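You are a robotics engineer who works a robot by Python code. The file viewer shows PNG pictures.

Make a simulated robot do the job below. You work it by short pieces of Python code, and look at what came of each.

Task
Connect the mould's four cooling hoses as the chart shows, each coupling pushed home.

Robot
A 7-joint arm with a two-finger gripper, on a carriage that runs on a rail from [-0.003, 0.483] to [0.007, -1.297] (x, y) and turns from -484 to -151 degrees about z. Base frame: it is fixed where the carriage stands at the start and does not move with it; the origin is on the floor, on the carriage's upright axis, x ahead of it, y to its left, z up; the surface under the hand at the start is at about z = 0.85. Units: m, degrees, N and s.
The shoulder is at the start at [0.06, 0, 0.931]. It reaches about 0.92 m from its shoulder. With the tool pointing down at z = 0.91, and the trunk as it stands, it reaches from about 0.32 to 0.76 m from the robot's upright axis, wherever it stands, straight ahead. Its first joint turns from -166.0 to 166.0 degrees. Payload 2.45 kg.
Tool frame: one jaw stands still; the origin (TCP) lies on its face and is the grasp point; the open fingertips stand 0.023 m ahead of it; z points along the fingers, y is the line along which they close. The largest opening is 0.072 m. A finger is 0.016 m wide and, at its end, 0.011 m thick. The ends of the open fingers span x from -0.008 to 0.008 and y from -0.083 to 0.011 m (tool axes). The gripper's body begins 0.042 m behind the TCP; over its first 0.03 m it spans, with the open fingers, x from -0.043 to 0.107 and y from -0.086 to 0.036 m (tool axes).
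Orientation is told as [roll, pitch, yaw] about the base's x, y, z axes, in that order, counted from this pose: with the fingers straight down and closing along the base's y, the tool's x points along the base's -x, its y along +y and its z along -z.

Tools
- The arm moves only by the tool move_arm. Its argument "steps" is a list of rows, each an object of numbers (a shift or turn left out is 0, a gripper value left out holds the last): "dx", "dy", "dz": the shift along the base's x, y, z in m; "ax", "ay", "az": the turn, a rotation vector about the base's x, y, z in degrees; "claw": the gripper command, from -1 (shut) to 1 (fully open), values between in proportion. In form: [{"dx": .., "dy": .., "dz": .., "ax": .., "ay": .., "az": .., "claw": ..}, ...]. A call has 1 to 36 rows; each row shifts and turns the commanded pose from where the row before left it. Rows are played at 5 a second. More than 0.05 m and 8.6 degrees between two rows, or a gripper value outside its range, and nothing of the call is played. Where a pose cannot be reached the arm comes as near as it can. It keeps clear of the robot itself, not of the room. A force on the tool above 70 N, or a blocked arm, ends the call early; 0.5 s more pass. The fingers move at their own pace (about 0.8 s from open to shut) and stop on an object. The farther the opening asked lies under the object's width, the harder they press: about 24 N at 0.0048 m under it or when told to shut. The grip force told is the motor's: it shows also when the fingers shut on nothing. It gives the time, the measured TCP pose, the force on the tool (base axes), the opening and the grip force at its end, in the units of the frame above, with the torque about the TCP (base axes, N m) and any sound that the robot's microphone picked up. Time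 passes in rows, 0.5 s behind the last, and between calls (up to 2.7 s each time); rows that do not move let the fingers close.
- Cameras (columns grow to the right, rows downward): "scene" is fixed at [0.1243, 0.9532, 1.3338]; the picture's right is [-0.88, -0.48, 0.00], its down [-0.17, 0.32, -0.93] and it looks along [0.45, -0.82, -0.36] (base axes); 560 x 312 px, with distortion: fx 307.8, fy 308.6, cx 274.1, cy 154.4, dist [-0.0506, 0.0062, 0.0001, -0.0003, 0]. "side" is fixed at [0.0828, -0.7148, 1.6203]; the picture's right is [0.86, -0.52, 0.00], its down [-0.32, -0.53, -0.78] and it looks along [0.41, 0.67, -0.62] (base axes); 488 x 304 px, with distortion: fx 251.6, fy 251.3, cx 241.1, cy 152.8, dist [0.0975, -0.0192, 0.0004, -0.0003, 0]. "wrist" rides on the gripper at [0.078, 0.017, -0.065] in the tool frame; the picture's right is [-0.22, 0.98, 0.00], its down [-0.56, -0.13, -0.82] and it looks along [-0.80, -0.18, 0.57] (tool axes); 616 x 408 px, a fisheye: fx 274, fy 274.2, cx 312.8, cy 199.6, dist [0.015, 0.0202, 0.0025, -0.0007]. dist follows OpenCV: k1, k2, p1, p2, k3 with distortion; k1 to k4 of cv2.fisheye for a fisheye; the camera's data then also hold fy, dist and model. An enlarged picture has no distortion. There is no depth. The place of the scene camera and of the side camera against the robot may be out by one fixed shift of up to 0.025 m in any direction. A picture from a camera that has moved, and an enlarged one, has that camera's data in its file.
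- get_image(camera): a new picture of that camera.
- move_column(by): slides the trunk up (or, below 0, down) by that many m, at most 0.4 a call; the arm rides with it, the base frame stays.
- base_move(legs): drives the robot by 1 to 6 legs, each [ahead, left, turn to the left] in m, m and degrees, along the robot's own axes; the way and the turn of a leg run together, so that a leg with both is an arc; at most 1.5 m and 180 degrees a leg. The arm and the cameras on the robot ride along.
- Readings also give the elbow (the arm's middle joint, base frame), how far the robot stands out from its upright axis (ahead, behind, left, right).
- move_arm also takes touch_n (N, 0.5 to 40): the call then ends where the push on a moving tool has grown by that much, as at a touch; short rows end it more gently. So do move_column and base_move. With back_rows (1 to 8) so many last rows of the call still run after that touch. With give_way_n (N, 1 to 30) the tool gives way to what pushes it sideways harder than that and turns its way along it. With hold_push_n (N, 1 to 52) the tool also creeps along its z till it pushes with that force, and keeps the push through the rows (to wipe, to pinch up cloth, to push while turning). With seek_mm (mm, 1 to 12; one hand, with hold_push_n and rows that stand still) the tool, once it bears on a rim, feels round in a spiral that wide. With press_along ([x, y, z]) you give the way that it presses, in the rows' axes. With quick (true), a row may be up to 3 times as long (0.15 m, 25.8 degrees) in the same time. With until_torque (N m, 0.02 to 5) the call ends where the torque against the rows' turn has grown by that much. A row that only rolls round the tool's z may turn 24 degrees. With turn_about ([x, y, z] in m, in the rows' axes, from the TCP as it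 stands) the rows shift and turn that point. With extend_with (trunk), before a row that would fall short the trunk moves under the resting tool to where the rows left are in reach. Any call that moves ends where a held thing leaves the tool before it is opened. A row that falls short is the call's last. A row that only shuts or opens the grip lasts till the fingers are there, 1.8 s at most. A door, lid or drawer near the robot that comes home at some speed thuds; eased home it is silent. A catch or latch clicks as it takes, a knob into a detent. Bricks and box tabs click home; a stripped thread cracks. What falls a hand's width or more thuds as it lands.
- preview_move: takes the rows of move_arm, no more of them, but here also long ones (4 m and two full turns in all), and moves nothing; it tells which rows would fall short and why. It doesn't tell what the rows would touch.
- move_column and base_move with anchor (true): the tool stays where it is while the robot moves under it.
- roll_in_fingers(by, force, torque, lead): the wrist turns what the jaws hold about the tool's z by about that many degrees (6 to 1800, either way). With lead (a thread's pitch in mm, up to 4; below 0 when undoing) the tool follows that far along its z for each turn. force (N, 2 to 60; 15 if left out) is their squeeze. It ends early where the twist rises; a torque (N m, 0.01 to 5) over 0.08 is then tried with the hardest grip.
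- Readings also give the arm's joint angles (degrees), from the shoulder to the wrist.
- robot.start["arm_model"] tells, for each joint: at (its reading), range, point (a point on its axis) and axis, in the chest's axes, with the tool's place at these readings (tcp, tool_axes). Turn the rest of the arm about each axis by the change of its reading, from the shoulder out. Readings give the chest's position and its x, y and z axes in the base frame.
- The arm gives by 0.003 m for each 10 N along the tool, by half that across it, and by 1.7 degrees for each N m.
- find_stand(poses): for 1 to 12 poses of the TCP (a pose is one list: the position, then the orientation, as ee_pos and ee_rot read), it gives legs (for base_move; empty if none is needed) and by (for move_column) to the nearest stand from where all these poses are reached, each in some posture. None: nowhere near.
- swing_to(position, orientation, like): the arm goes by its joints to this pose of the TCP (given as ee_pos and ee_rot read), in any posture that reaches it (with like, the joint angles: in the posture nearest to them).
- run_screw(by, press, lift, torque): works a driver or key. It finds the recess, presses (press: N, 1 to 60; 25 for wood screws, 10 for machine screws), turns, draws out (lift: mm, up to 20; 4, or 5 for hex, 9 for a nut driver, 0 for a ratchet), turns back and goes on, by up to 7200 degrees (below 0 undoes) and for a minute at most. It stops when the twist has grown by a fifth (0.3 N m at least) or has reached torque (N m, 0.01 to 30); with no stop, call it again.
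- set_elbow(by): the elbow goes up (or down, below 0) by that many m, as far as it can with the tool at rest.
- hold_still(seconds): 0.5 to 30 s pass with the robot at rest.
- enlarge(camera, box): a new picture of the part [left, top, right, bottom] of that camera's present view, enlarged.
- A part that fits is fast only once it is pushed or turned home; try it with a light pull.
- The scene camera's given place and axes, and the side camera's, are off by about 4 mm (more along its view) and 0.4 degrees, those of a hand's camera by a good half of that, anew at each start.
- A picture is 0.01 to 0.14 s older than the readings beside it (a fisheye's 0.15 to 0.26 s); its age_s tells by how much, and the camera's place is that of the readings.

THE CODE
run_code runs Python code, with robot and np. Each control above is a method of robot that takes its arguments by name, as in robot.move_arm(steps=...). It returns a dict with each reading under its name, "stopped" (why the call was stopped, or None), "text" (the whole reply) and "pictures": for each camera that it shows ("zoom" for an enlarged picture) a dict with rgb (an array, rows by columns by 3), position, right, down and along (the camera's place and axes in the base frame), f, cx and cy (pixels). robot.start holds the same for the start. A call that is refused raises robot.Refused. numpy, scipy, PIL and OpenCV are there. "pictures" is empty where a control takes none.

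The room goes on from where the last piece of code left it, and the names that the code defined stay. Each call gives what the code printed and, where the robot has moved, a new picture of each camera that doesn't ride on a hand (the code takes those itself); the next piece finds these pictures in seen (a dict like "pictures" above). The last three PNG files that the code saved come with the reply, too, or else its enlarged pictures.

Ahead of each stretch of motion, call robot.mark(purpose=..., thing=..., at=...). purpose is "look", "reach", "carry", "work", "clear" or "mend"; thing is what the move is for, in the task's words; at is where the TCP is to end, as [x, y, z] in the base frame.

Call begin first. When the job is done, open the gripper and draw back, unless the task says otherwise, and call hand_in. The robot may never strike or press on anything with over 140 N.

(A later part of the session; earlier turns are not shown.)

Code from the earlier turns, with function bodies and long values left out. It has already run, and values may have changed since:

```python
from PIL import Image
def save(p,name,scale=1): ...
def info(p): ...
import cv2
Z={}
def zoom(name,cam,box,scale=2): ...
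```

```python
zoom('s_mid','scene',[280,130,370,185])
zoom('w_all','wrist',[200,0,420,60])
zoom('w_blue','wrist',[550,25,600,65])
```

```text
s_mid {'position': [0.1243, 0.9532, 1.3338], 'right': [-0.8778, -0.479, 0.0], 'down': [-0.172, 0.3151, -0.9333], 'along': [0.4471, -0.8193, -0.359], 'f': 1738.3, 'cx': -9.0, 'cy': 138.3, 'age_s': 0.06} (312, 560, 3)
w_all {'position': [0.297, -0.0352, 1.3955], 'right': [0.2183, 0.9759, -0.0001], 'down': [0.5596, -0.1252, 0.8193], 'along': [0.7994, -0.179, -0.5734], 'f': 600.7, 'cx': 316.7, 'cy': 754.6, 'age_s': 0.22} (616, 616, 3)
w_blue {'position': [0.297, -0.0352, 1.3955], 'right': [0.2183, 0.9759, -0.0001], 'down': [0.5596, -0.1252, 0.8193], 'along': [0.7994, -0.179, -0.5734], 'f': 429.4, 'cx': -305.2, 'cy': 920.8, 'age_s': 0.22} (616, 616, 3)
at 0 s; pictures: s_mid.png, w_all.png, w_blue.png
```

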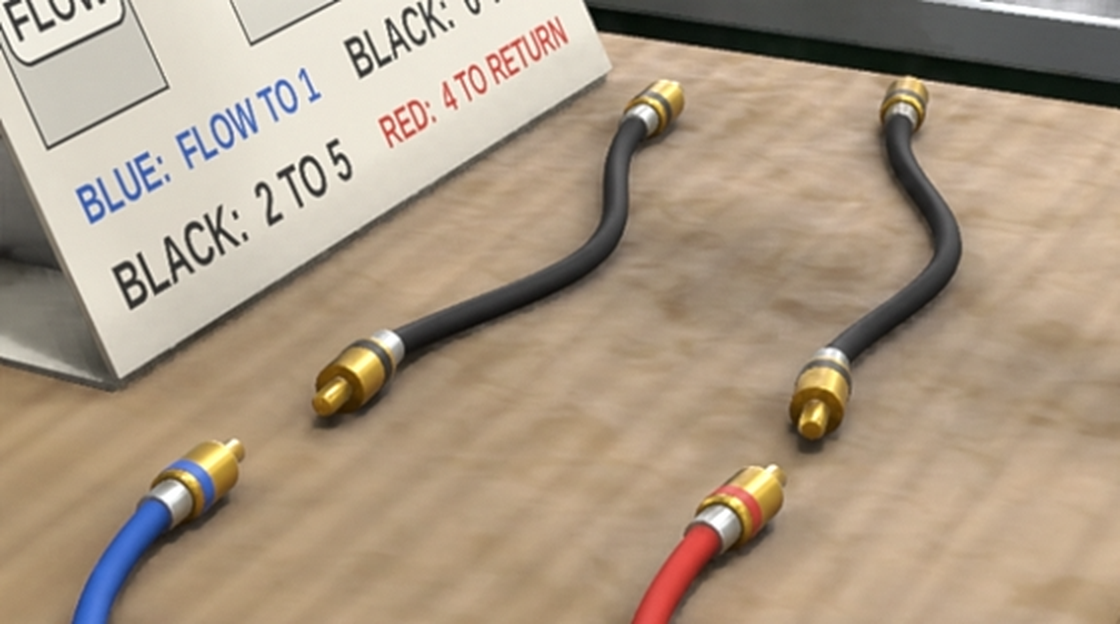

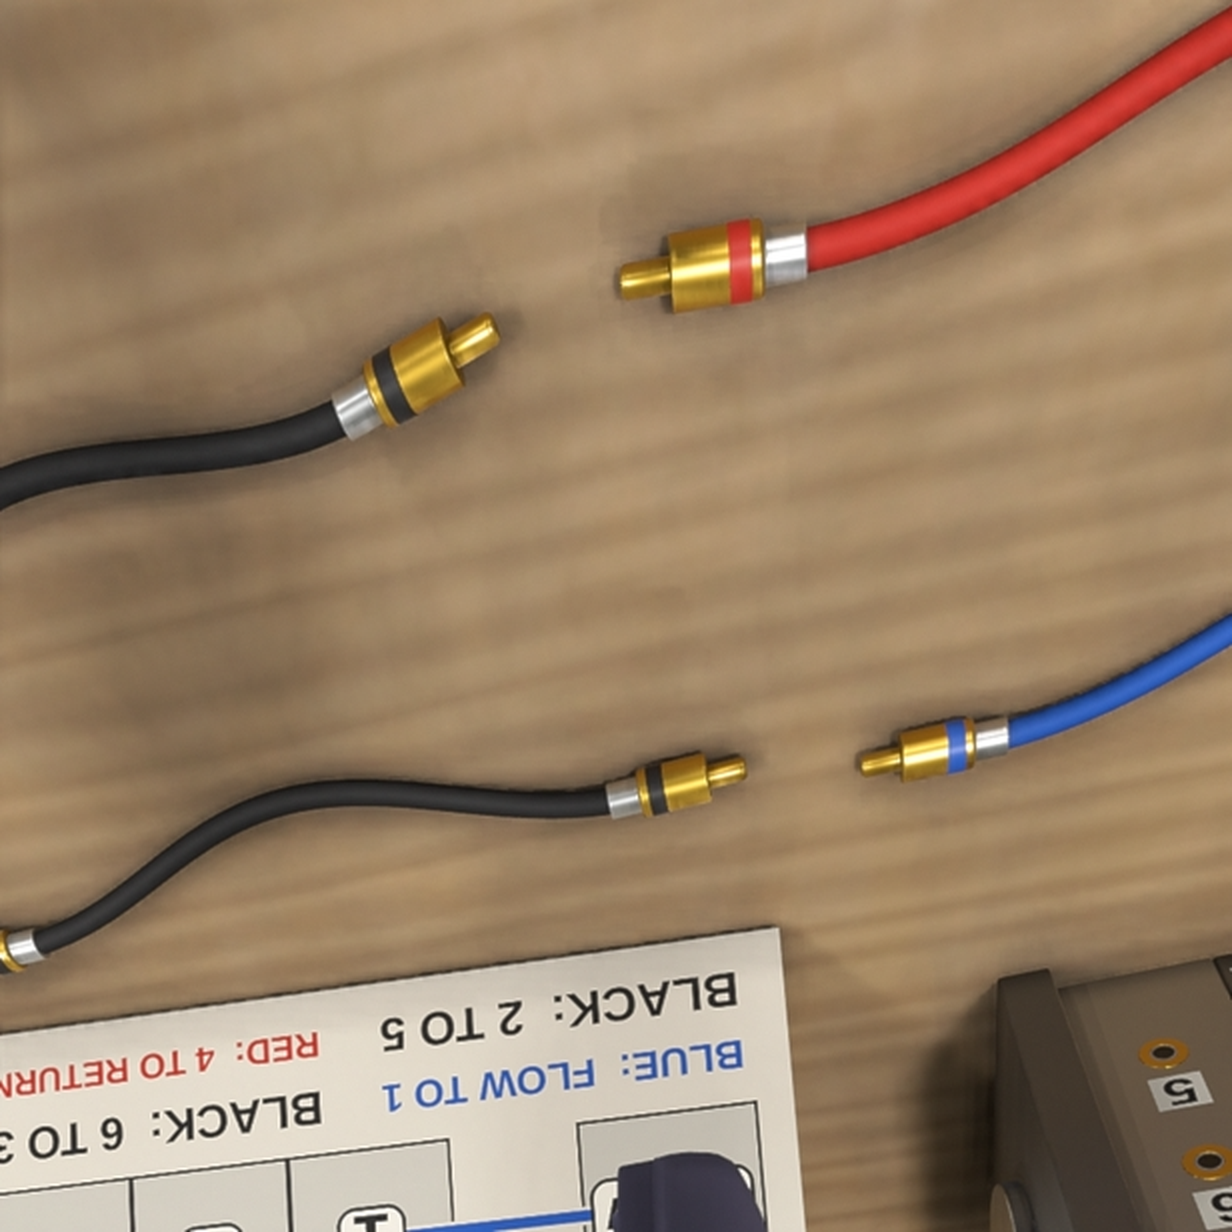

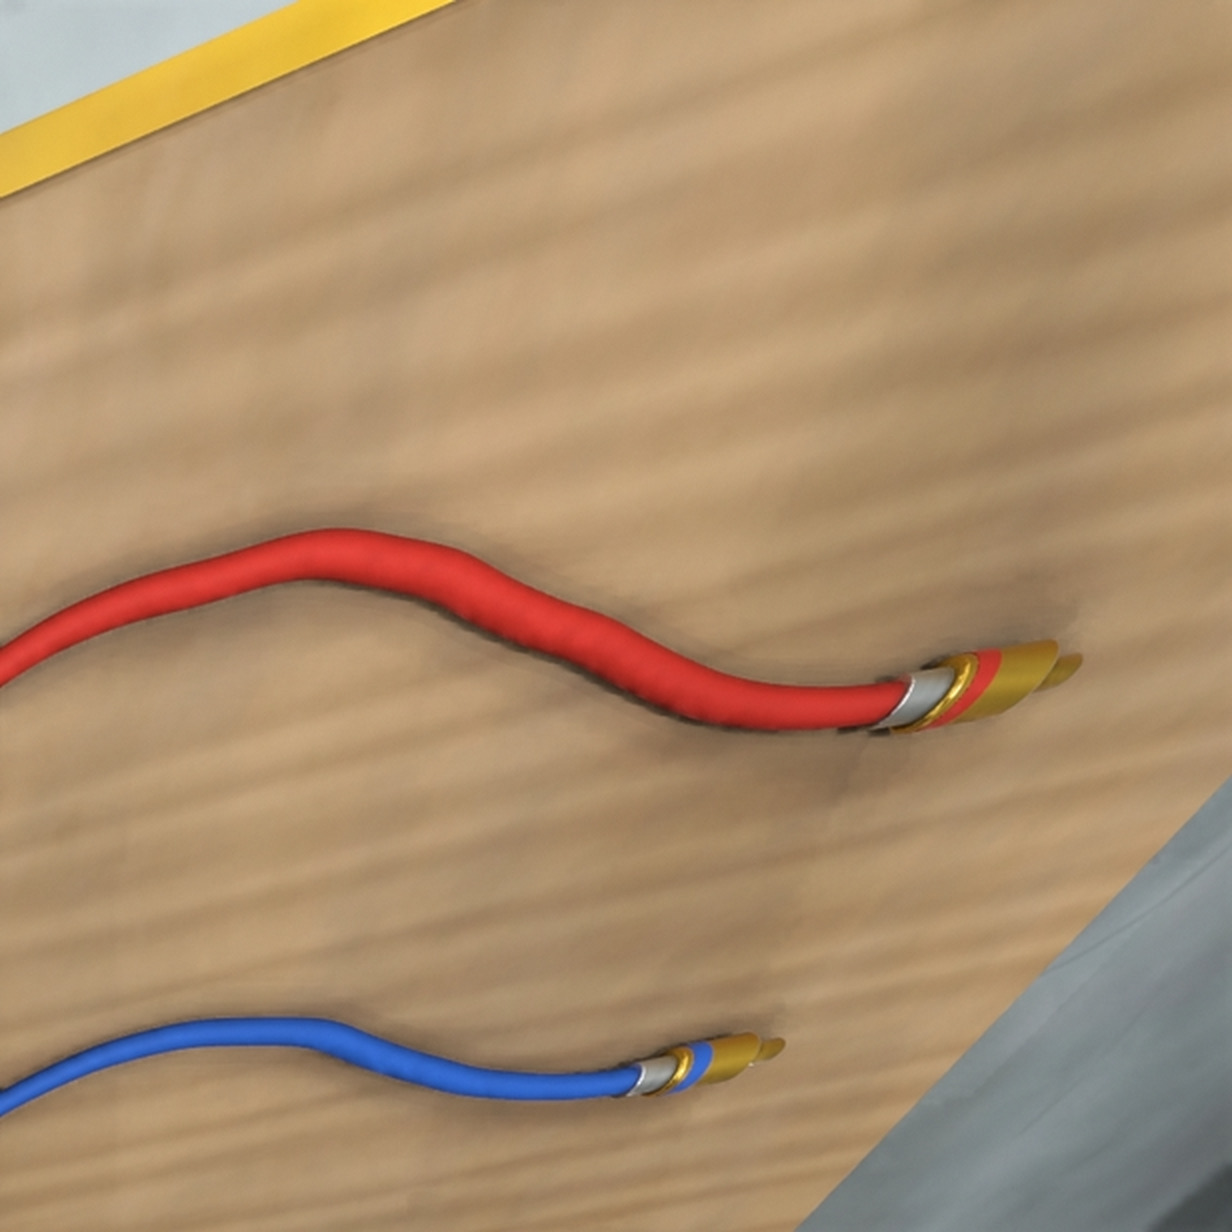

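```python
from scipy.optimize import least_squares
from scipy.spatial.transform import Rotation as Rot
np.set_printoptions(precision=4,suppress=True,linewidth=160)
obs={
's_mould':{'1':(468,477),'2':(456.5,298),'3':(577.5,410),'4':(570,240),'5':(674,351),'6':(670,190),'cn':(957,379),'mA':(504,124),'mB':(613,79)},
'd_mould':{'1':(265,310),'2':(264,198),'3':(333,368),'4':(334,253),'5':(405,430),'6':(410,313),'F':(59,133),'R':(52,28),'mA':(302,129),'mB':(378,185)},
'w_mould':{'1':(694,534),'2':(793.5,665),'3':(465,577),'4':(541,709),'5':(247.5,618),'6':(303.5,750),'mA':(745,809),'mB':(478,852)},
's_man':{'R':(556,210),'F':(588,405),'1':(1069,109),'nA':(430,122),'nB':(626,33)},
'd_man':{'R':(543,185),'F':(551,307),'2':(792,383),'1':(792,514),'4':(873,448),'3':(871,582),'Bp':(365,421),'Rp':(191,476),'Bp_f':(401,464),'Rp_f':(216,524),'nA':(519,76)},
'w_man2':{'F':(734,1050),'R':(828,1109),'nA':(980,1140),'nB':(811,1170)},
's_ends':{'Bp':(152,350),'Rp':(627,523),'Bp_f':(358,184),'Rp_f':(830,341)},
'w_blue':{'Bp':(778,1046),'Rp':(1073,661),'Bp_f':(632,1080),'Rp_f':(890,703)},
'd_ends':{'cn':(682,171),'Bm':(505,158),'Rm':(251,387),'K1p':(546,230),'K2p':(305,458),'Bm_f':(438,83),'Rm_f':(196,295),'K1p_f':(622,307),'K2p_f':(399,544)},
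'w_ends':{'cn':(499,1017),'Bm':(673,675),'K1p':(430,677),'Bm_f':(982,605),'K1p_f':(140,751)},
'w_all':{'cn':(778,928),'Rm':(620,282),'K2p':(493,327),'Rm_f':(807,252),'K2p_f':(341,419)},
's_mid':{'cn':(117,383),'cf':(611,68),'Bm':(236,447),'Rm':(776,473),'K1p':(325,404),'K2p':(811,427),'Bm_f':(160,511),'Rm_f':(708,537),'K1m_f':(636,128),'K2m_f':(901,122)},
'd_far':{'cf':(795,237),'K1m':(650,217),'K2m':(563,497),'K1m_f':(524,85),'K2m_f':(411,358)},
'w_far':{'cf':(791,1055),'K1m':(775,910),'K2m':(293,600),'K1m_f':(985,860),'K2m_f':(477,492)},
}
def camR(p): return np.array([p['right'],p['down'],p['along']],float).T
def orth(R):
    u,s,vt=np.linalg.svd(R); return u@vt
def ray(p,uv,sc=2):
    u=uv[0]/sc-0.5; v=uv[1]/sc-0.5
    d=orth(camR(p))@np.array([(u-p['cx'])/p['f'],(v-p['cy'])/p['f'],1]); return np.array(p['position'],float),d/np.linalg.norm(d)
def tri(rays):
    A=np.zeros((3,3));b=np.zeros(3)
    for o,d in rays:
        M=np.eye(3)-np.outer(d,d);A+=M;b+=M@o
    return np.linalg.solve(A,b)
names=sorted({k for o in obs.values() for k in o})
P0={n:tri([ray(Z[i],o[n]) for i,o in obs.items() if n in o]) for n in names}
def res(x):
    sh=x[:3]; c={'s':x[3:9],'d':x[9:15],'w':x[15:21]}; P=x[21:].reshape(-1,3); out=[]
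    for i,o in obs.items():
        p=Z[i];k=i[0]; R=Rot.from_rotvec(c[k][3:]).as_matrix()@orth(camR(p)); t=np.array(p['position'])+c[k][:3]+(sh if k!='w' else 0)
        for n,uv in o.items():
            q=R.T@(P[names.index(n)]-t); s=0.5 if len(n)==1 else 1.5
            out+= [(q[0]/q[2]*p['f']+p['cx']-(uv[0]/2-.5))/s,(q[1]/q[2]*p['f']+p['cy']-(uv[1]/2-.5))/s]
    out+=list(sh/0.012)
    for k,(a,b) in {'s':(.004,.4),'d':(.004,.4),'w':(.002,.2)}.items(): out+=list(c[k][:3]/a)+list(c[k][3:]/np.radians(b))
    g=lambda n:P[names.index(n)]
    for a,b in('13','35','24','46'): out.append((g(a)[2]-g(b)[2])/0.0002)
    for a,b in('12','34','56','FR'): out+=list((g(a)[:2]-g(b)[:2])/0.0003)
    tips=['Bp','Rp','Bm','Rm','K1p','K2p','K1m','K2m']; zs=np.array([g(n)[2] for n in tips]); out+=list((zs-zs.mean())/0.001)
    return np.array(out)
x0=np.r_[np.zeros(21),np.array([P0[n] for n in names]).ravel()]
sol=least_squares(res,x0,loss='soft_l1'); x=sol.x
print('rms',np.sqrt(np.mean(sol.fun**2)),'sh',x[:3]); 
for j,k in enumerate('sdw'): print(k,x[3+6*j:6+6*j],np.degrees(x[6+6*j:9+6*j]))
P1={n:x[21:].reshape(-1,3)[i] for i,n in enumerate(names)}
for n in names: print(n,P1[n])
for n in ['Bp','Rp','Bm','Rm','K1p','K2p','K1m','K2m']:
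    d=P1[n]-P1[n+'_f']; print(n,np.linalg.norm(d),np.degrees(np.arctan2(d[1],d[0])))
xcal=x[:21].copy()
```

```text
rms 0.4219951939792594 sh [-0.0017  0.0016 -0.0127]
s [-0.0001 -0.0004 -0.0047] [-0.0345  0.1722 -0.0408]
d [-0.0001  0.0006  0.0024] [-0.1007  0.105   0.0265]
w [ 0.     -0.      0.0002] [ 0.0879 -0.061   0.0046]
1 [0.6679 0.2783 0.9151]
2 [0.6679 0.2783 0.9902]
3 [0.6683 0.2031 0.915 ]
4 [0.6683 0.2031 0.9903]
5 [0.6688 0.128  0.915 ]
6 [0.6688 0.128  0.9903]
Bm [0.5433 0.0069 0.859 ]
Bm_f [0.5431 0.0653 0.8601]
Bp [0.5533 0.5763 0.8592]
Bp_f [0.5516 0.5184 0.8602]
F [0.6663 0.549  0.915 ]
K1m [ 0.5365 -0.4284  0.8593]
K1m_f [ 0.5363 -0.3704  0.8591]
K1p [ 0.5331 -0.0399  0.8589]
K1p_f [ 0.5332 -0.0981  0.8611]
K2m [ 0.4505 -0.4824  0.859 ]
K2m_f [ 0.4408 -0.4259  0.8593]
K2p [ 0.3844 -0.1008  0.8587]
K2p_f [ 0.3941 -0.1578  0.8598]
R [0.6663 0.5491 0.9903]
Rm [ 0.3834 -0.058   0.8591]
Rm_f [ 0.3888 -0.0001  0.8594]
Rp [0.4434 0.569  0.8593]
Rp_f [0.4382 0.5109 0.86  ]
cf [ 0.5746 -0.4553  0.8545]
cn [ 0.608  -0.0349  0.8532]
mA [0.6694 0.241  1.049 ]
mB [0.6704 0.1654 1.0486]
nA [0.6674 0.5873 1.0383]
nB [0.6691 0.5091 1.0383]
Bp 0.05786714112086838 88.27786791683653
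Rp 0.05833719581733335 84.94590329499745
Bm 0.058375247981995254 -89.82832914273007
Rm 0.05813376272590762 -95.26216154048691
K1p 0.05823198172052015 90.10218817350723
K2p 0.057754305770426645 99.6384790718641
K1m 0.058009096529174214 -89.72044695567692
K2m 0.057297309490933805 -80.27078354725786
at 0 s; pictures: none, as the robot has not moved
```

```python
zoom('d_grip','side',[170,0,260,100])
zoom('s_grip','scene',[270,0,400,70])
zoom('w_grip','wrist',[90,100,380,300],1.5)
```

```text
d_grip {'position': [0.0828, -0.7148, 1.6203], 'right': [0.8563, -0.5165, 0.0], 'down': [-0.3204, -0.5313, -0.7843], 'along': [0.4051, 0.6716, -0.6204], 'f': 807.7, 'cx': 326.5, 'cy': 475.9, 'age_s': 0.06} (308, 488, 3)
s_grip {'position': [0.1243, 0.9532, 1.3338], 'right': [-0.8778, -0.479, 0.0], 'down': [-0.172, 0.3151, -0.9333], 'along': [0.4471, -0.8193, -0.359], 'f': 1297.4, 'cx': 17.3, 'cy': 665.6, 'age_s': 0.06} (312, 560, 3)
w_grip {'position': [0.297, -0.0352, 1.3955], 'right': [0.2183, 0.9759, -0.0001], 'down': [0.5596, -0.1252, 0.8193], 'along': [0.7994, -0.179, -0.5734], 'f': 458.2, 'cx': 496.2, 'cy': 306.9, 'age_s': 0.22} (616, 616, 3)
at 0 s; pictures: d_grip.png, s_grip.png, w_grip.png
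```

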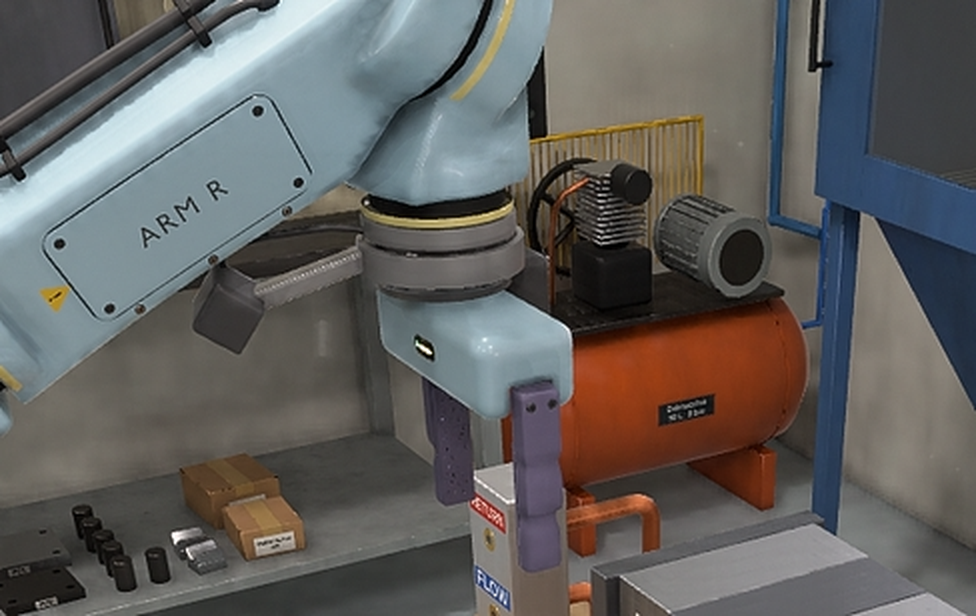

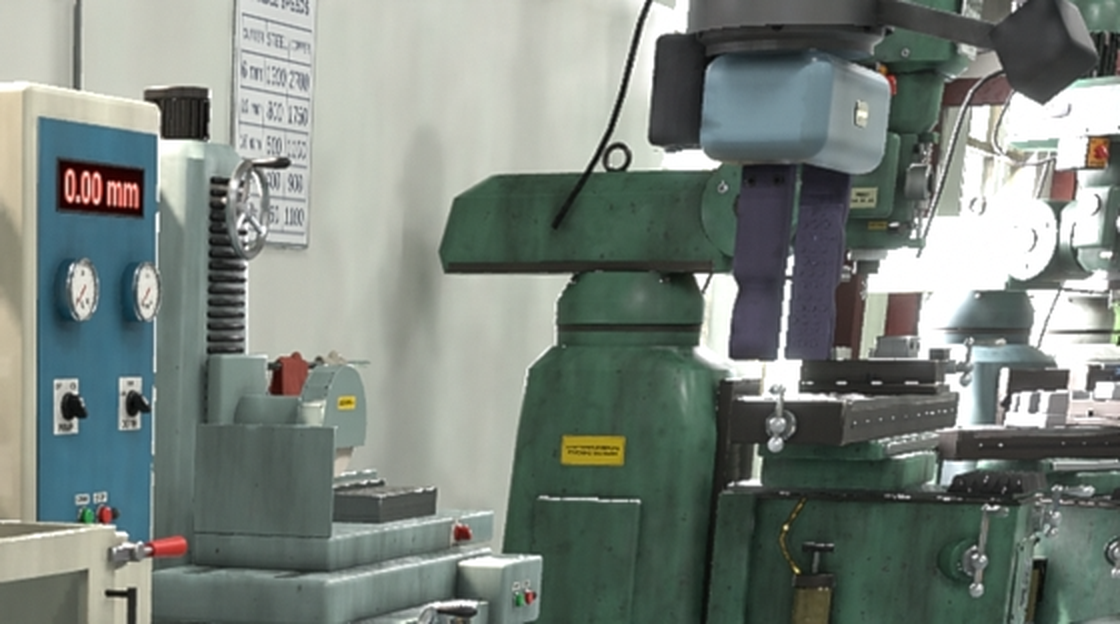

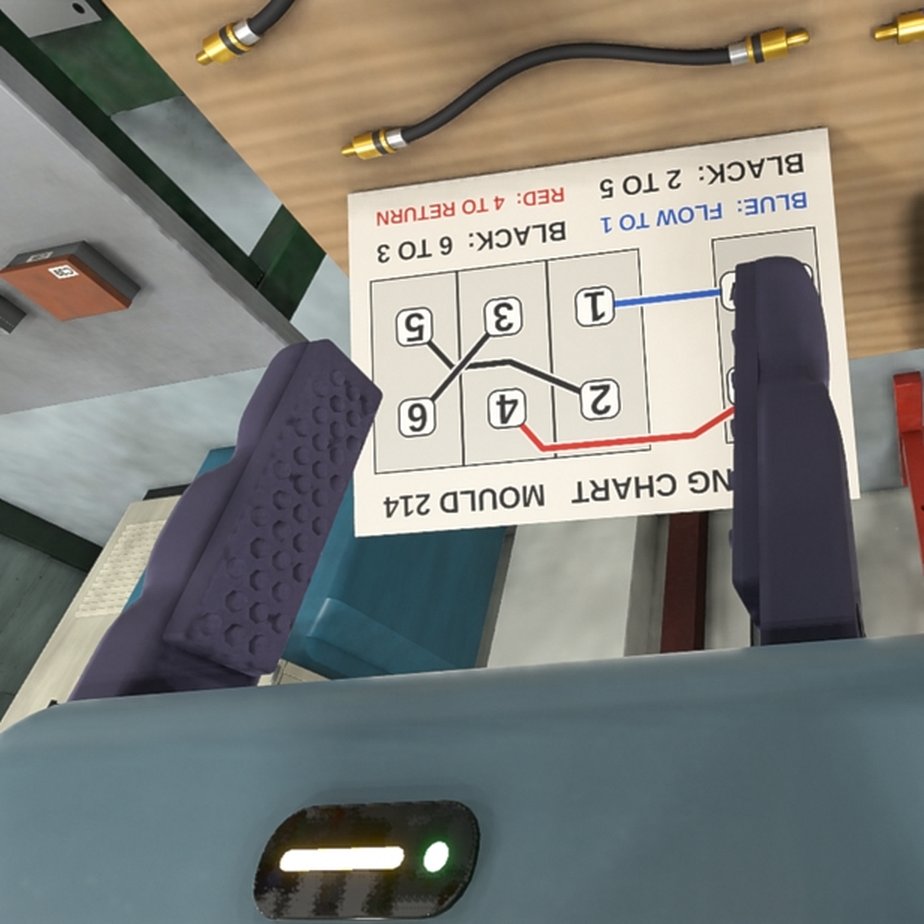

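```python
def fixcam(p,k):
    j='sdw'.index(k); c=xcal[3+6*j:9+6*j]
    R=Rot.from_rotvec(c[3:]).as_matrix()@orth(camR(p)); t=np.array(p['position'])+c[:3]+(xcal[:3] if k!='w' else 0)
    return R,t
def onplane(name,uv,ax,val,sc=2):
    p=Z[name];R,t=fixcam(p,name[0]); d=R@np.array([(uv[0]/sc-.5-p['cx'])/p['f'],(uv[1]/sc-.5-p['cy'])/p['f'],1]); return t+d*(val-t[ax])/d[ax]
def plen(a): a=np.array(a); return np.linalg.norm(np.diff(a,axis=0),axis=1).sum()
red=[onplane('w_man',uv,2,.855) for uv in [(5,672),(100,638),(200,577),(300,512),(400,448),(500,412),(590,396),(680,412),(780,458),(860,495),(930,505),(995,499)]]
blue=[onplane('w_man',uv,2,.855) for uv in [(110,917),(180,890),(260,843),(340,795),(420,757),(500,738),(580,738),(650,762),(720,773),(805,768)]]
k1=[onplane('w_all',uv,2,.855) for uv in [(607,803),(520,803),(420,796),(340,794),(260,810),(190,850),(110,905),(38,943)]]
print('red',np.array(red)[:,:2].T,plen(red)); print('blue',np.array(blue)[:,:2].T,plen(blue)); print('k1',np.array(k1)[:,:2].T,plen(k1))
print('table edge',onplane('w_man',(0,292),2,.85),onplane('w_man',(680,2),2,.85),'end',onplane('w_man',(1230,560),2,.85),onplane('w_man',(860,950),2,.85))
print('flange',onplane('w_mould',(747,387),2,.85),onplane('w_mould',(818,372),2,.85),onplane('w_mould',(110,517),2,.85),onplane('w_mould',(48,530),2,.85))
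T0=np.array(robot.start['ee_pos'])
for nm,uv,y in [('box low front',(650,145),0.0),('box top',(655,38),0.0),('cam low',(1042,104),.02),('cam back',(1095,62),.02),('cam front',(990,40),.02),('tip L',(731,358),.011),('tip R',(772,358),0.0),('body',(700,160),.03),('ring',(688,20),0)]:
    q=onplane('s_grip',uv,1,T0[1]+y)-T0; print(nm,np.array([-q[0],q[1],-q[2]]))
for uv in [(754,604),(760,711),(909,574),(915,679),(750,636),(754,686),(980,571),(985,638),(1100,550),(1115,600)]: print(uv,onplane('w_ends',uv,2,.859))
```

```text
red [[ 0.3896  0.3878  0.3761  0.3641  0.3537  0.353   0.3576  0.3726  0.3998  0.423   0.4352  0.4403]
 [-0.0012  0.0558  0.1107  0.1598  0.2042  0.2484  0.2892  0.3358  0.3964  0.4482  0.488   0.5196]] 0.5403501788759137
blue [[0.545  0.5373 0.5183 0.5006 0.4903 0.4911 0.5027 0.5271 0.5444 0.5538]
 [0.0662 0.1186 0.1723 0.2205 0.2663 0.3136 0.365  0.4189 0.4698 0.5241]] 0.47621726254524843
k1 [[ 0.5359  0.5278  0.5158  0.5076  0.5061  0.5148  0.5291  0.5379]
 [-0.0997 -0.1359 -0.1765 -0.2093 -0.2454 -0.2832 -0.3314 -0.3746]] 0.28244251943200976
table edge [0.2679 0.01   0.85  ] [0.2675 0.2707 0.85  ] end [0.4974 0.6792 0.85  ] [0.7118 0.6853 0.85  ]
flange [0.6575 0.3177 0.85  ] [0.6572 0.341  0.85  ] [0.6588 0.0901 0.85  ] [0.6591 0.0661 0.85  ]
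box low front [-0.0433  0.     -0.05  ]
box top [-0.0446  0.     -0.0847]
cam low [ 0.0932  0.02   -0.0576]
cam back [ 0.1081  0.02   -0.0695]
cam front [ 0.0742  0.02   -0.0774]
tip L [-0.004   0.011   0.0216]
tip R [0.008  0.     0.0215]
body [-0.0163  0.03   -0.0429]
ring [-0.0332  0.     -0.09  ]
(754, 604) [0.5339 0.0229 0.859 ]
(760, 711) [0.5537 0.0233 0.859 ]
(909, 574) [0.5351 0.0519 0.859 ]
(915, 679) [0.5544 0.0532 0.859 ]
(750, 636) [0.5395 0.0219 0.859 ]
(754, 686) [0.5488 0.0223 0.859 ]
(980, 571) [0.5376 0.0651 0.859 ]
(985, 638) [0.5498 0.0664 0.859 ]
(1100, 550) [0.5389 0.0871 0.859 ]
(1115, 600) [0.5484 0.0905 0.859 ]
at 0 s; pictures: none, as the robot has not moved
```

```python
AM=robot.start['arm_model']; q_at=np.array(AM['at']); PT=np.array(AM['point']); AX=np.array(AM['axis']); AX/=np.linalg.norm(AX,axis=1)[:,None]; RG=np.array(AM['range'])
Rt0=orth(np.array(AM['tool_axes']).T); tcp0=np.array(AM['tcp'])
def fk(q,chest):
    R=np.eye(3);t=np.zeros(3);el=None
    for i in range(7):
        Ri=Rot.from_rotvec(AX[i]*np.radians(q[i]-q_at[i])).as_matrix()
        t=t+R@(PT[i]-Ri@PT[i]); R=R@Ri
        if i==2: el=R@PT[3]+t+chest
    return R@tcp0+t+chest,R@Rt0,el
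Rd=np.diag([-1.,1,-1])
def Rof(rpy): return Rot.from_euler('xyz',rpy,degrees=True).as_matrix()@Rd
def rpyof(R): return Rot.from_matrix(R@Rd).as_euler('xyz',degrees=True)
TH=25.
def Rg(yaw,th=None): return Rof([0,-(TH if th is None else th),yaw])
print(Rg(0))
def ik(p,R,chest,q0,w=0.002):
    def f(q):
        a,b,_=fk(q,chest); return np.r_[(a-p)*100,Rot.from_matrix(b@R.T).as_rotvec()*20,w*(q-q0),0.004*q[2]]
    s=least_squares(f,np.clip(q0,RG[:,0]+.1,RG[:,1]-.1),bounds=(RG[:,0],RG[:,1])); return s.x,np.linalg.norm(s.fun[:6])
poses={'Bp':([.553,.54,.866],88),'F':([.64,.549,.922],0),'Bm':([.54,.13,.866],-90),'1':([.64,.278,.922],0),'K2p':([.39,-.135,.866],99),'3':([.64,.203,.922],0),'K1p':([.533,-.075,.866],90),'2':([.64,.278,.997],0),'Am':([.48,.08,.866],-130),'5':([.64,.128,.922],0),'Bm2':([.42,0,.866],-120),'6':([.64,.128,.997],0),'Rp':([.44,.535,.866],85),'R':([.64,.549,.997],0),'Rm':([.39,.1,.866],-95),'4':([.64,.203,.997],0)}
for by in(0.15,0.3):
    print('base y',by); chest=np.array([0,by,.93]); 
    qn,_=ik(np.array([.55,by,.95]),Rg(0),chest,np.array([0,30,0,90,0,60,0.])); print(qn)
    for n,(p,yaw) in poses.items():
        q=qn.copy(); 
        for s in np.linspace(0,1,6)[1:]:
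            q,e=ik(np.array([.55,by,.95])*(1-s)+s*np.array(p),Rg(yaw*s),chest,q)
        print(n,np.round(q),round(e,2),fk(q,chest)[2])
print(robot.find_stand(poses=[list(p)+[0,-TH,yaw] for n,(p,yaw) in list(poses.items())[:12]]))
```

```text
[[-0.9063  0.      0.4226]
 [ 0.      1.      0.    ]
 [-0.4226  0.     -0.9063]]
base y 0.15
[ -0.0535  16.3378  -0.0597 116.9124  -6.3111  25.1687  -6.4188]
Bp [-30.  43.   4.  86.  15.  47. -87.] 0.0 [0.3223 0.3041 1.2014]
F [-39.  48.  -1.  64. -35.  58.  33.] 0.0 [0.3157 0.3545 1.1729]
Bm [ -8.  32.  -2. 108. -48.  56. 106.] 0.0 [0.3039 0.1844 1.2549]
1 [-15.  31.  -1.  98. -20.  32.  15.] 0.0 [0.2937 0.2118 1.2583]
K2p [  52.   33.    7.  105.   -9.   74. -172.] 0.0 [ 0.2221 -0.047   1.248 ]
3 [ -6.  29.  -1. 100. -13.  29.   3.] 0.0 [0.2912 0.1755 1.2648]
K1p [  34.   40.    2.   91.    1.   76. -156.] 0.0 [ 0.3033 -0.011   1.2147]
2 [-15.  26.  -0.  91. -21.  45.   9.] 0.0 [0.2672 0.2034 1.277 ]
Am [ -0.  30.  -2. 111. -40.  66. 125.] 0.0 [0.2983 0.1496 1.2608]
5 [  3.  29.   0. 101.  -5.  29. -12.] 0.0 [0.2908 0.1395 1.2659]
Bm2 [ 10.  24.  -2. 124. -47.  53. 120.] 0.0 [0.2586 0.1139 1.2842]
6 [  3.  24.   0.  95.  -9.  42. -15.] 0.0 [0.2612 0.1412 1.2845]
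Rp [-35.  32.   6. 108.  27.  30. -82.] 0.0 [0.2596 0.2962 1.2541]
R [-39.  46.  -1.  56. -37.  70.  25.] 0.0 [0.3075 0.3477 1.1866]
Rm [ -6.  18.  -2. 136. -53.  44. 124.] 0.0 [0.2199 0.1655 1.3047]
4 [ -6.  25.  -0.  94. -15.  42.  -2.] 0.0 [0.2621 0.1716 1.2834]
base y 0.3
[ -0.0535  16.3378  -0.0598 116.9124  -6.3111  25.1687  -6.4188]
Bp [ -16.   35.    4.  101.   22.   46. -107.] 0.0 [0.3156 0.3739 1.2389]
F [-27.  36.  -1.  88. -29.  41.  29.] 0.0 [0.3016 0.4221 1.2348]
Bm [  9.  32.  -3. 107. -49.  48.  94.] 0.0 [0.3066 0.2604 1.2523]
1 [  3.  29.   0. 101.  -5.  29. -12.] 0.0 [0.2908 0.2895 1.2659]
K2p [  72.   50.   30.   76.  -38.   95. -172.] 0.01 [ 0.1792 -0.0126  1.1631]
3 [ 11.  30.   1.  99.   2.  31. -26.] 0.0 [0.2925 0.2533 1.2617]
K1p [  44.   53.    1.   64.  -13.   97. -168.] 0.0 [0.3093 0.0576 1.1428]
2 [  3.  24.   0.  95.  -9.  42. -15.] 0.0 [0.2612 0.2912 1.2845]
Am [ 17.  33.  -3. 106. -44.  63. 112.] 0.0 [0.3024 0.2245 1.249 ]
5 [ 20.  33.   1.  95.   6.  35. -39.] 0.0 [0.2962 0.2168 1.2518]
Bm2 [ 28.  30.  -3. 113. -49.  50. 104.] 0.0 [0.2658 0.1889 1.2639]
6 [ 19.  28.   0.  88.  -0.  47. -39.] 0.0 [0.272  0.227  1.2705]
Rp [ -19.   24.    5.  124.   39.   32. -111.] 0.0 [0.2489 0.3695 1.2846]
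R [-27.  32.  -0.  81. -29.  53.  21.] 0.0 [0.2821 0.4109 1.2534]
Rm [ 17.  20.  -3. 132. -59.  36. 110.] 0.0 [0.2247 0.2461 1.2991]
4 [ 11.  25.   0.  93.  -4.  44. -27.] 0.0 [0.2647 0.2602 1.2803]
{'stopped': None, 'text': 'legs: [[-0.0008, 0.1551, 0.0]]\nby: 0.0', 'legs': [[-0.0008, 0.1551, 0.0]], 'by': 0.0, 'pictures': {}}
at 0 s; pictures: scene, side
```

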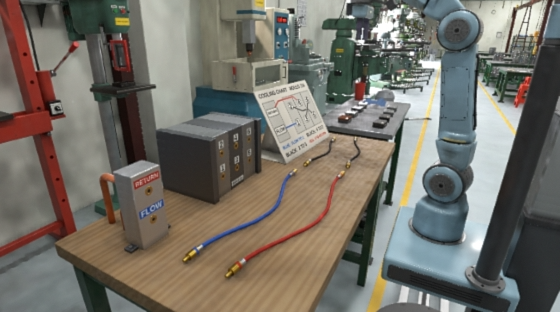

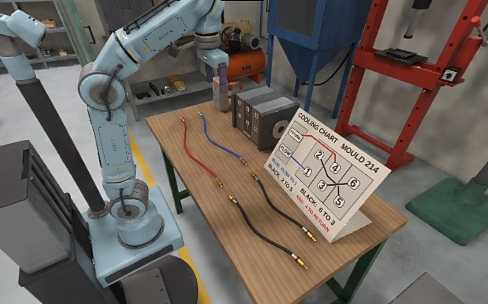

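```python
from scipy.interpolate import CubicSpline, PchipInterpolator
from scipy.spatial.transform import Slerp
S={'last':robot.start}
def upd(r,show=True):
    S['last']=r
    if show: print({k:r.get(k) for k in('stopped','time_s','ee_pos','ee_rot','wrist_force','moment','opening','gripper_force','joint angles')}); 
    extra=[l for l in r['text'].split('\n') if not l.startswith(('time_s','ee_','wrist_force','moment','opening','gripper_force','joint','elbow','trunk','robot x','stands','chest'))]
    if extra: print('  >>',extra)
    return r
def cur(): r=S['last']; return np.array(r['ee_pos']),Rof(r['ee_rot'])
def claw_of(w): return float(np.clip(w/0.036-1,-1,1))
def rows_from(ps,Rs,claws=None):
    rows=[]
    for i in range(1,len(ps)):
        d=ps[i]-ps[i-1]; a=Rot.from_matrix(Rs[i]@Rs[i-1].T).as_rotvec(degrees=True)
        row=dict(dx=float(d[0]),dy=float(d[1]),dz=float(d[2]),ax=float(a[0]),ay=float(a[1]),az=float(a[2]))
        if claws is not None and claws[i] is not None: row['claw']=float(claws[i])
        rows.append(row)
    return rows
def path(wps,v=0.04,w=7.5,claw=None,claw_at=0.0,start=None,nmin=3):
    # wps: list of (pos,rpy); smooth path, eased at both ends
    p0,R0=start if start is not None else cur()
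    P=np.array([p0]+[np.array(a,float) for a,b in wps]); E=np.array([rpyof(R0)]+[np.array(b,float) for a,b in wps])
    E[0,2]+=360*np.round((E[1,2]-E[0,2])/360)
    seg=np.maximum(np.maximum(np.linalg.norm(np.diff(P,axis=0),axis=1)/v,np.linalg.norm(np.diff(E,axis=0),axis=1)/w),0.3)
    t=np.r_[0,np.cumsum(seg)]; f=PchipInterpolator(t,np.c_[P,E])
    tt=np.linspace(0,t[-1],400); X=f(tt)
    c=np.r_[0,np.cumsum(np.maximum(np.linalg.norm(np.diff(X[:,:3],axis=0),axis=1)/v,np.linalg.norm(np.diff(X[:,3:],axis=0),axis=1)/w)+1e-9)]
    n=max(nmin,int(np.ceil(c[-1]+1.6)))
    sp=np.ones(n); sp[0]=.45; sp[-1]=.35
    if n>4: sp[1]=.85; sp[-2]=.75
    u=np.r_[0,np.cumsum(sp)]/sp.sum()*c[-1]; X=f(np.interp(u,c,tt))
    ps=list(X[:,:3]); Rs=[Rof(e) for e in X[:,3:]]
    cl=[None]*(n+1)
    if claw is not None: cl[max(1,int(round(claw_at*n)))]=claw
    return rows_from(ps,Rs,cl)
def go(rows,**k):
    for i in range(0,len(rows),36): r=upd(robot.move_arm(steps=rows[i:i+36],**k))
    return r
def prev(rows): print(len(rows),robot.preview_move(steps=rows[:36])['text'])
robot.mark(purpose='reach',thing='blue hose, coupling near the manifold',at=[0.376,0.097,1.33])
r=upd(robot.base_move(legs=[[0,0.15,0]])); print(r['text'])
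```

```text
{'stopped': None, 'time_s': 1.5, 'ee_pos': [0.3731, 0.0948, 1.3314], 'ee_rot': [0.0, 0.0, 0.0], 'wrist_force': [0.2, 0.4, -0.7], 'moment': [-0.02, -0.01, 0.01], 'opening': 0.0722, 'gripper_force': 0.0, 'joint angles': [16.0, 0.8, 6.5, 63.3, -67.2, 156.2, -76.6]}
time_s: 1.5
ee_pos: [0.3731, 0.0948, 1.3314]
ee_rot: [0.0, 0.0, 0.0]
wrist_force: [0.2, 0.4, -0.7]
moment: [-0.02, -0.01, 0.01]
opening: 0.0722
gripper_force: 0.0
joint angles: [16.0, 0.8, 6.5, 63.3, -67.2, 156.2, -76.6]
elbow: [0.1027, 0.1423, 1.3351]
trunk travel left (down, up): [-0.414, 0.176]
robot x, y, heading: [-0.0011, 0.1481, -0.2]
stands out: [0.432, 0.228, 0.545, 1.656]
chest position: [-0.0015, 0.1478, 0.9314]
chest axes: [[1.0, 0.0, 0.0], [0.0, 1.0, -0.0002], [0.0, 0.0002, 1.0]]
at 2 s; pictures: scene, side
```

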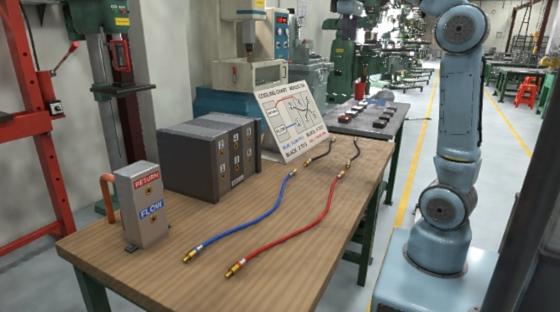

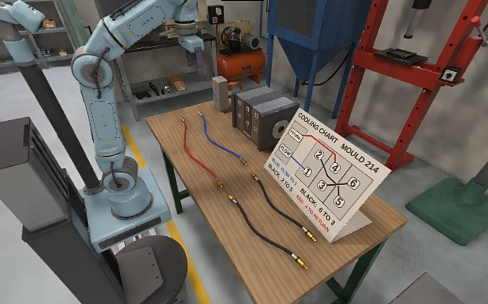

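```python
CAM={'scene':dict(k='s',W=560,H=312,fx=307.8,fy=308.6,cx=274.1,cy=154.4,dist=[-0.0506,0.0062,0.0001,-0.0003,0]),
'side':dict(k='d',W=488,H=304,fx=251.6,fy=251.3,cx=241.1,cy=152.8,dist=[0.0975,-0.0192,0.0004,-0.0003,0]),
'wrist':dict(k='w',W=616,H=408,fx=274,fy=274.2,cx=312.8,cy=199.6,dist=[0.015,0.0202,0.0025,-0.0007])}
CAL={'s':(xcal[3:6]+xcal[:3],xcal[6:9]),'d':(xcal[9:12]+xcal[:3],xcal[12:15]),'w':(np.zeros(3),np.zeros(3))} # wrist: camera axes
def pose_of(p,k,cal=None):
    cal=cal or CAL; dt,dr=cal[k]; R=orth(camR(p)); t=np.array(p['position'],float)
    if k=='w': return R@Rot.from_rotvec(dr).as_matrix(),t+R@dt
    return Rot.from_rotvec(dr).as_matrix()@R,t+dt
def proj(p,X,cal=None):
    R,t=pose_of(p,p['k'],cal); q=(np.atleast_2d(X)-t)@R
    return np.c_[q[:,0]/q[:,2]*p['f']+p['cx'],q[:,1]/q[:,2]*p['f']+p['cy']]
def pray(p,uv,sc=1):
    R,t=pose_of(p,p['k']); u,v=(uv if sc==1 else (uv[0]/sc-.5,uv[1]/sc-.5))
    d=R@np.array([(u-p['cx'])/p['f'],(v-p['cy'])/p['f'],1]); return t,d/np.linalg.norm(d)
def hit(p,uv,ax,val,sc=1):
    t,d=pray(p,uv,sc); return t+d*(val-t[ax])/d[ax]
for n,p in Z.items(): p['k']=n[0]
def look(cam,X,rad,name=None):
    c=CAM[cam]; full=robot.get_image(camera=cam)['pictures'][cam] if cam=='wrist' else robot.start['pictures'][cam]
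    R,t=pose_of(full,c['k']); q=R.T@(np.array(X)-t); K=np.array([[c['fx'],0,c['cx']],[0,c['fy'],c['cy']],[0,0,1.]])
    if cam=='wrist': uv=cv2.fisheye.projectPoints(q.reshape(1,1,3),np.zeros(3),np.zeros(3),K,np.array(c['dist']))[0].ravel()
    else: uv=cv2.projectPoints(q.reshape(1,1,3),np.zeros(3),np.zeros(3),K,np.array(c['dist'],float))[0].ravel()
    h=max(rad/np.linalg.norm(q)*c['fx'],12)
    box=[int(max(0,uv[0]-h)),int(max(0,uv[1]-h)),int(min(c['W'],uv[0]+h)),int(min(c['H'],uv[1]+h))]
    p=robot.enlarge(camera=cam,box=box)['pictures']['zoom']; p['k']=c['k']; p['ee']=cur()
    if name: Z[name]=p
    return p
def draw(p,curves=(),pts=(),sc=2):
    im=cv2.resize(np.ascontiguousarray(p['rgb']).astype(np.uint8),None,fx=sc,fy=sc,interpolation=cv2.INTER_CUBIC)
    for cu in curves:
        uv=(proj(p,cu)+.5)*sc-.5; cv2.polylines(im,[np.round(uv*16).astype(np.int32)],False,(0,255,0),1,cv2.LINE_AA,4)
    for X in pts:
        u,v=(proj(p,X)[0]+.5)*sc-.5; cv2.drawMarker(im,(int(round(u)),int(round(v))),(255,0,255),cv2.MARKER_CROSS,11,1)
    return im
def put(im,name): Image.fromarray(im).save(name)
def circ(c,a,r,n=40):
    a=np.array(a,float);a/=np.linalg.norm(a); u=np.cross(a,[0,0,1.]);u/=np.linalg.norm(u);v=np.cross(a,u); t=np.linspace(0,2*np.pi,n)
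    return c+r*(np.outer(np.cos(t),u)+np.outer(np.sin(t),v))
NRM=np.array([1,0.0056,0]);NRM/=np.linalg.norm(NRM)
PORT={k:P1[k].copy() for k in '123456FR'}
def find_port(p,k,dbg=False):
    # rectify onto the face, find the centre of the ring
    c=PORT[k]; u=np.cross([0,0,1.],NRM); v=np.array([0,0,1.]); g=np.arange(-90,91)*0.0002
    A,B=np.meshgrid(g,g); X=c+A[...,None]*u+B[...,None]*v; uv=proj(p,X.reshape(-1,3)).reshape(181,181,2).astype(np.float32)
    if uv.min()<-15 or uv[...,0].max()>p['rgb'].shape[1]+15 or uv[...,1].max()>p['rgb'].shape[0]+15: return None
    im=cv2.remap(p['rgb'].astype(np.float32),uv[...,0],uv[...,1],cv2.INTER_CUBIC)
    s=(im[...,0]-im[...,2])/(im.sum(2)+30); thr=(np.percentile(s,92)+np.percentile(s,40))/2
    m=(s>thr).astype(np.uint8); cs,_=cv2.findContours(m,cv2.RETR_EXTERNAL,cv2.CHAIN_APPROX_NONE); cc=max(cs,key=cv2.contourArea); (x,y),(a,b),_=cv2.fitEllipse(cc)
    Xc=c+(x-90)*.0002*u+(y-90)*.0002*v
    if dbg: print(k,np.round((Xc-c)*1000,2),round(a*.2,1),round(b*.2,1))
    if not(19<a*.2<25.5 and 19<b*.2<25.5): return None
    return proj(p,Xc)[0]
p=look('wrist',[.668,.2,.95],.12,'w2_mould'); put(draw(p,[circ(PORT[k],NRM,.011) for k in '123456']),'a.png')
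for k in '123456': find_port(p,k,True)
p=look('wrist',[.666,.55,.95],.06,'w2_man'); put(draw(p,[circ(PORT[k],NRM,.011) for k in 'FR']),'b.png')
for k in 'FR': find_port(p,k,True)
```

```text
1 [ 0.   -0.19 -0.13] 20.4 20.9
2 [ 0.   -0.25 -0.01] 20.4 20.9
3 [ 0.   -0.25 -0.19] 20.9 21.2
4 [ 0.   -0.27 -0.18] 20.8 21.2
5 [ 0.   -0.55 -0.05] 20.4 21.0
6 [ 0.   -0.55 -0.01] 20.5 20.9
F [-0.    0.18 -0.22] 20.5 20.9
R [-0.    0.14 -0.21] 20.8 20.9
at 2 s; pictures: a.png, b.png
```

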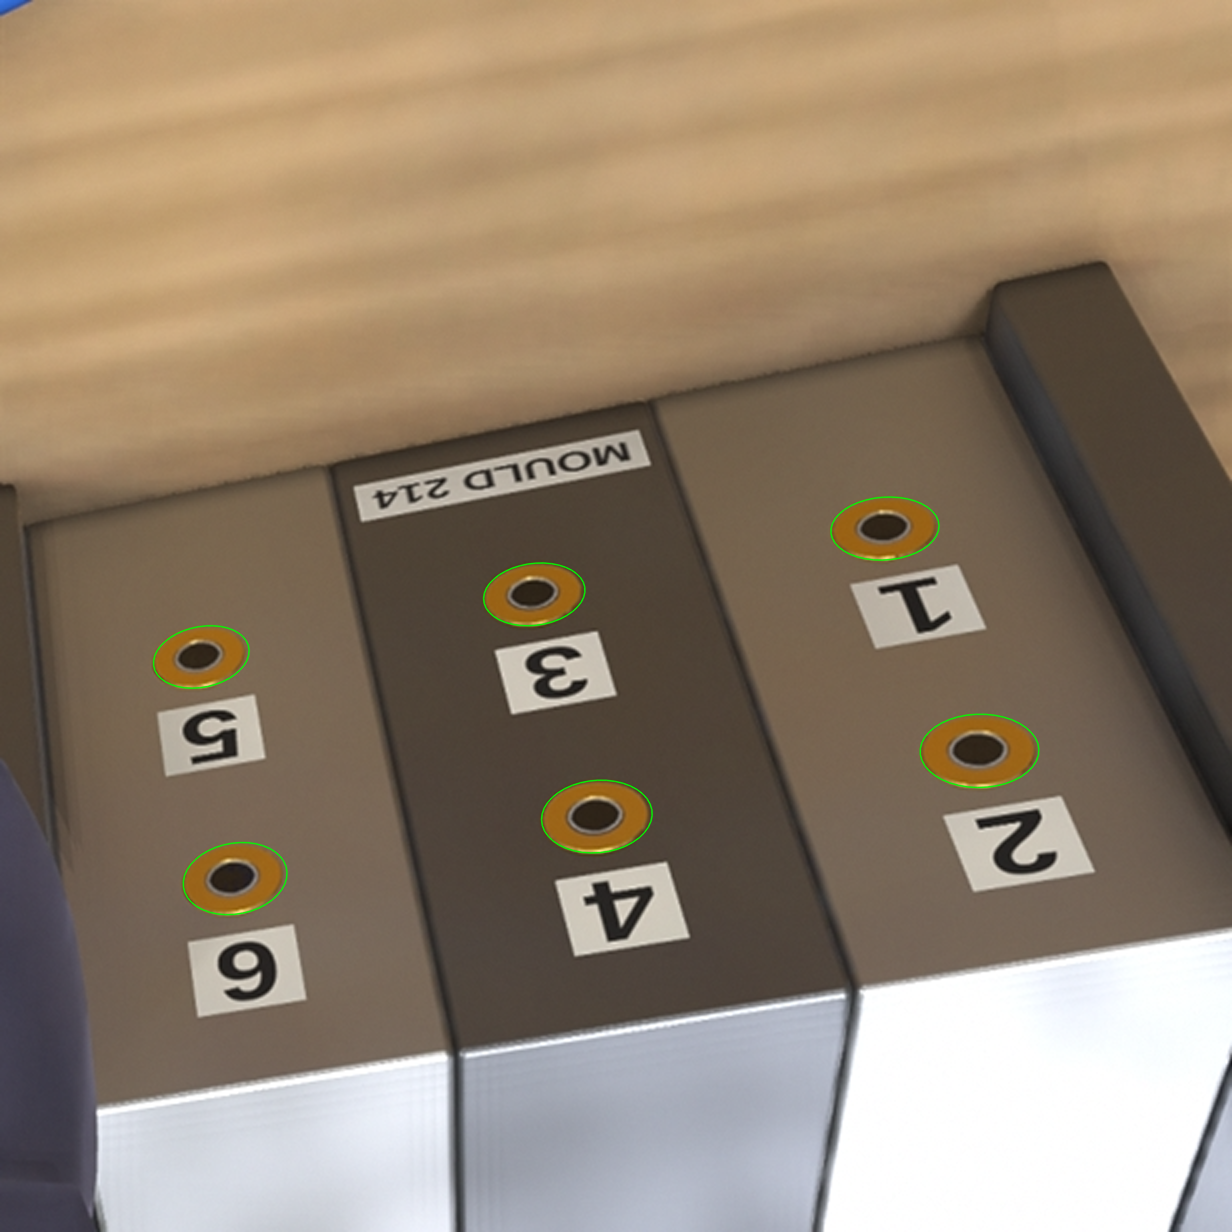

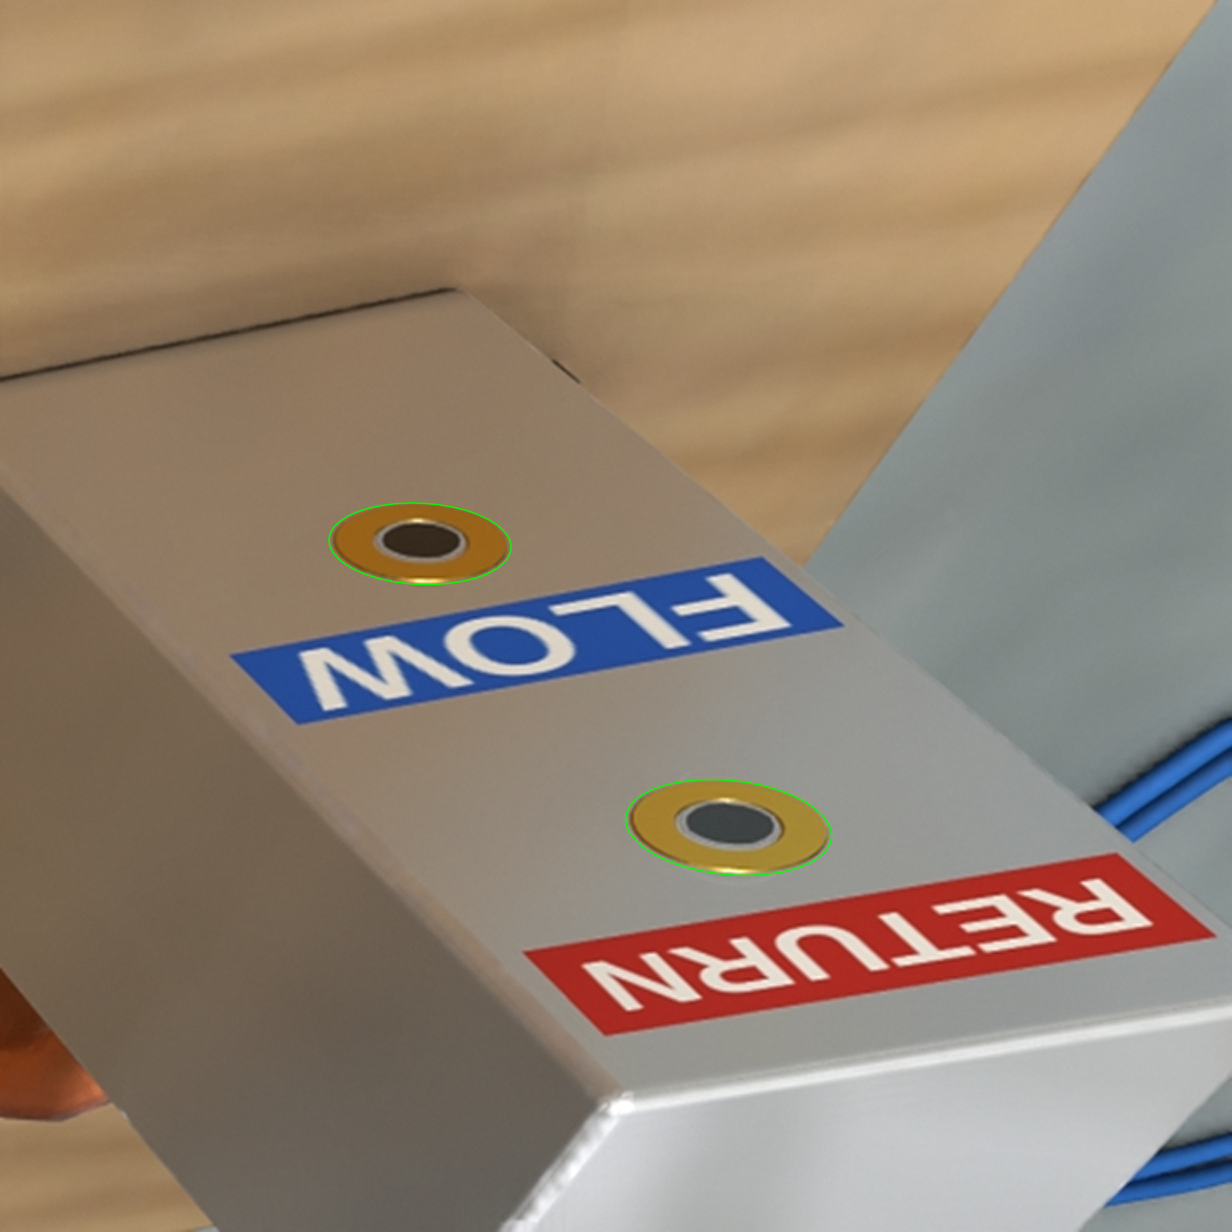

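```python
RB=0.0095; ZC=0.0173; BACK=0.037
def hd(yaw): return np.array([np.cos(np.radians(yaw)),np.sin(np.radians(yaw)),0])
def grasp_pose(tip,yaw,gap=0.0012,zax=0.8595):
    G=np.array(tip,float)-BACK*hd(yaw); G[2]=zax; R=Rg(yaw)
    return G-R@np.array([0,-(RB+gap),ZC]),R
yaw=88.3; g,R=grasp_pose(P1['Bp'],yaw); pre=g-0.045*R[:,2]; print(g,pre)
rows=path([(pre-0.06*R[:,2]+[-.01,-.02,0],[0,-TH,yaw-4]),(pre,[0,-TH,yaw])],v=0.045,claw=0.0,claw_at=0.5); prev(rows)
robot.mark(purpose='reach',thing='blue hose, coupling near the manifold',at=g.tolist())
r=go(rows)
def coupling_curves(tip,a):
    a=np.array(a,float)/np.linalg.norm(a); tip=np.array(tip)
    return [circ(tip-s*a,a,r) for s,r in[(0.0005,.004),(.016,.0045),(.016,RB),(.0445,RB),(.046,.006),(.058,.006)]]
p=look('wrist',P1['Bp']-.03*hd(yaw),.045,'w3_Bp'); put(draw(p,coupling_curves(P1['Bp'],hd(yaw))),'a.png')
save(robot.get_image(camera='wrist')['pictures']['wrist'],'b.png',2)
```

```text
[0.5413 0.5323 0.8752] [0.5408 0.5133 0.916 ]
17 every row is in reach
{'stopped': None, 'time_s': 5.9, 'ee_pos': [0.5404, 0.5144, 0.9151], 'ee_rot': [0.2, -24.9, 88.3], 'wrist_force': [0.4, 0.2, 0.5], 'moment': [0.04, 0.0, -0.03], 'opening': 0.036, 'gripper_force': 0.0, 'joint angles': [-14.5, 38.8, 26.0, 88.4, -5.9, 47.9, -72.1]}
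at 6 s; pictures: scene, side, a.png, b.png
```

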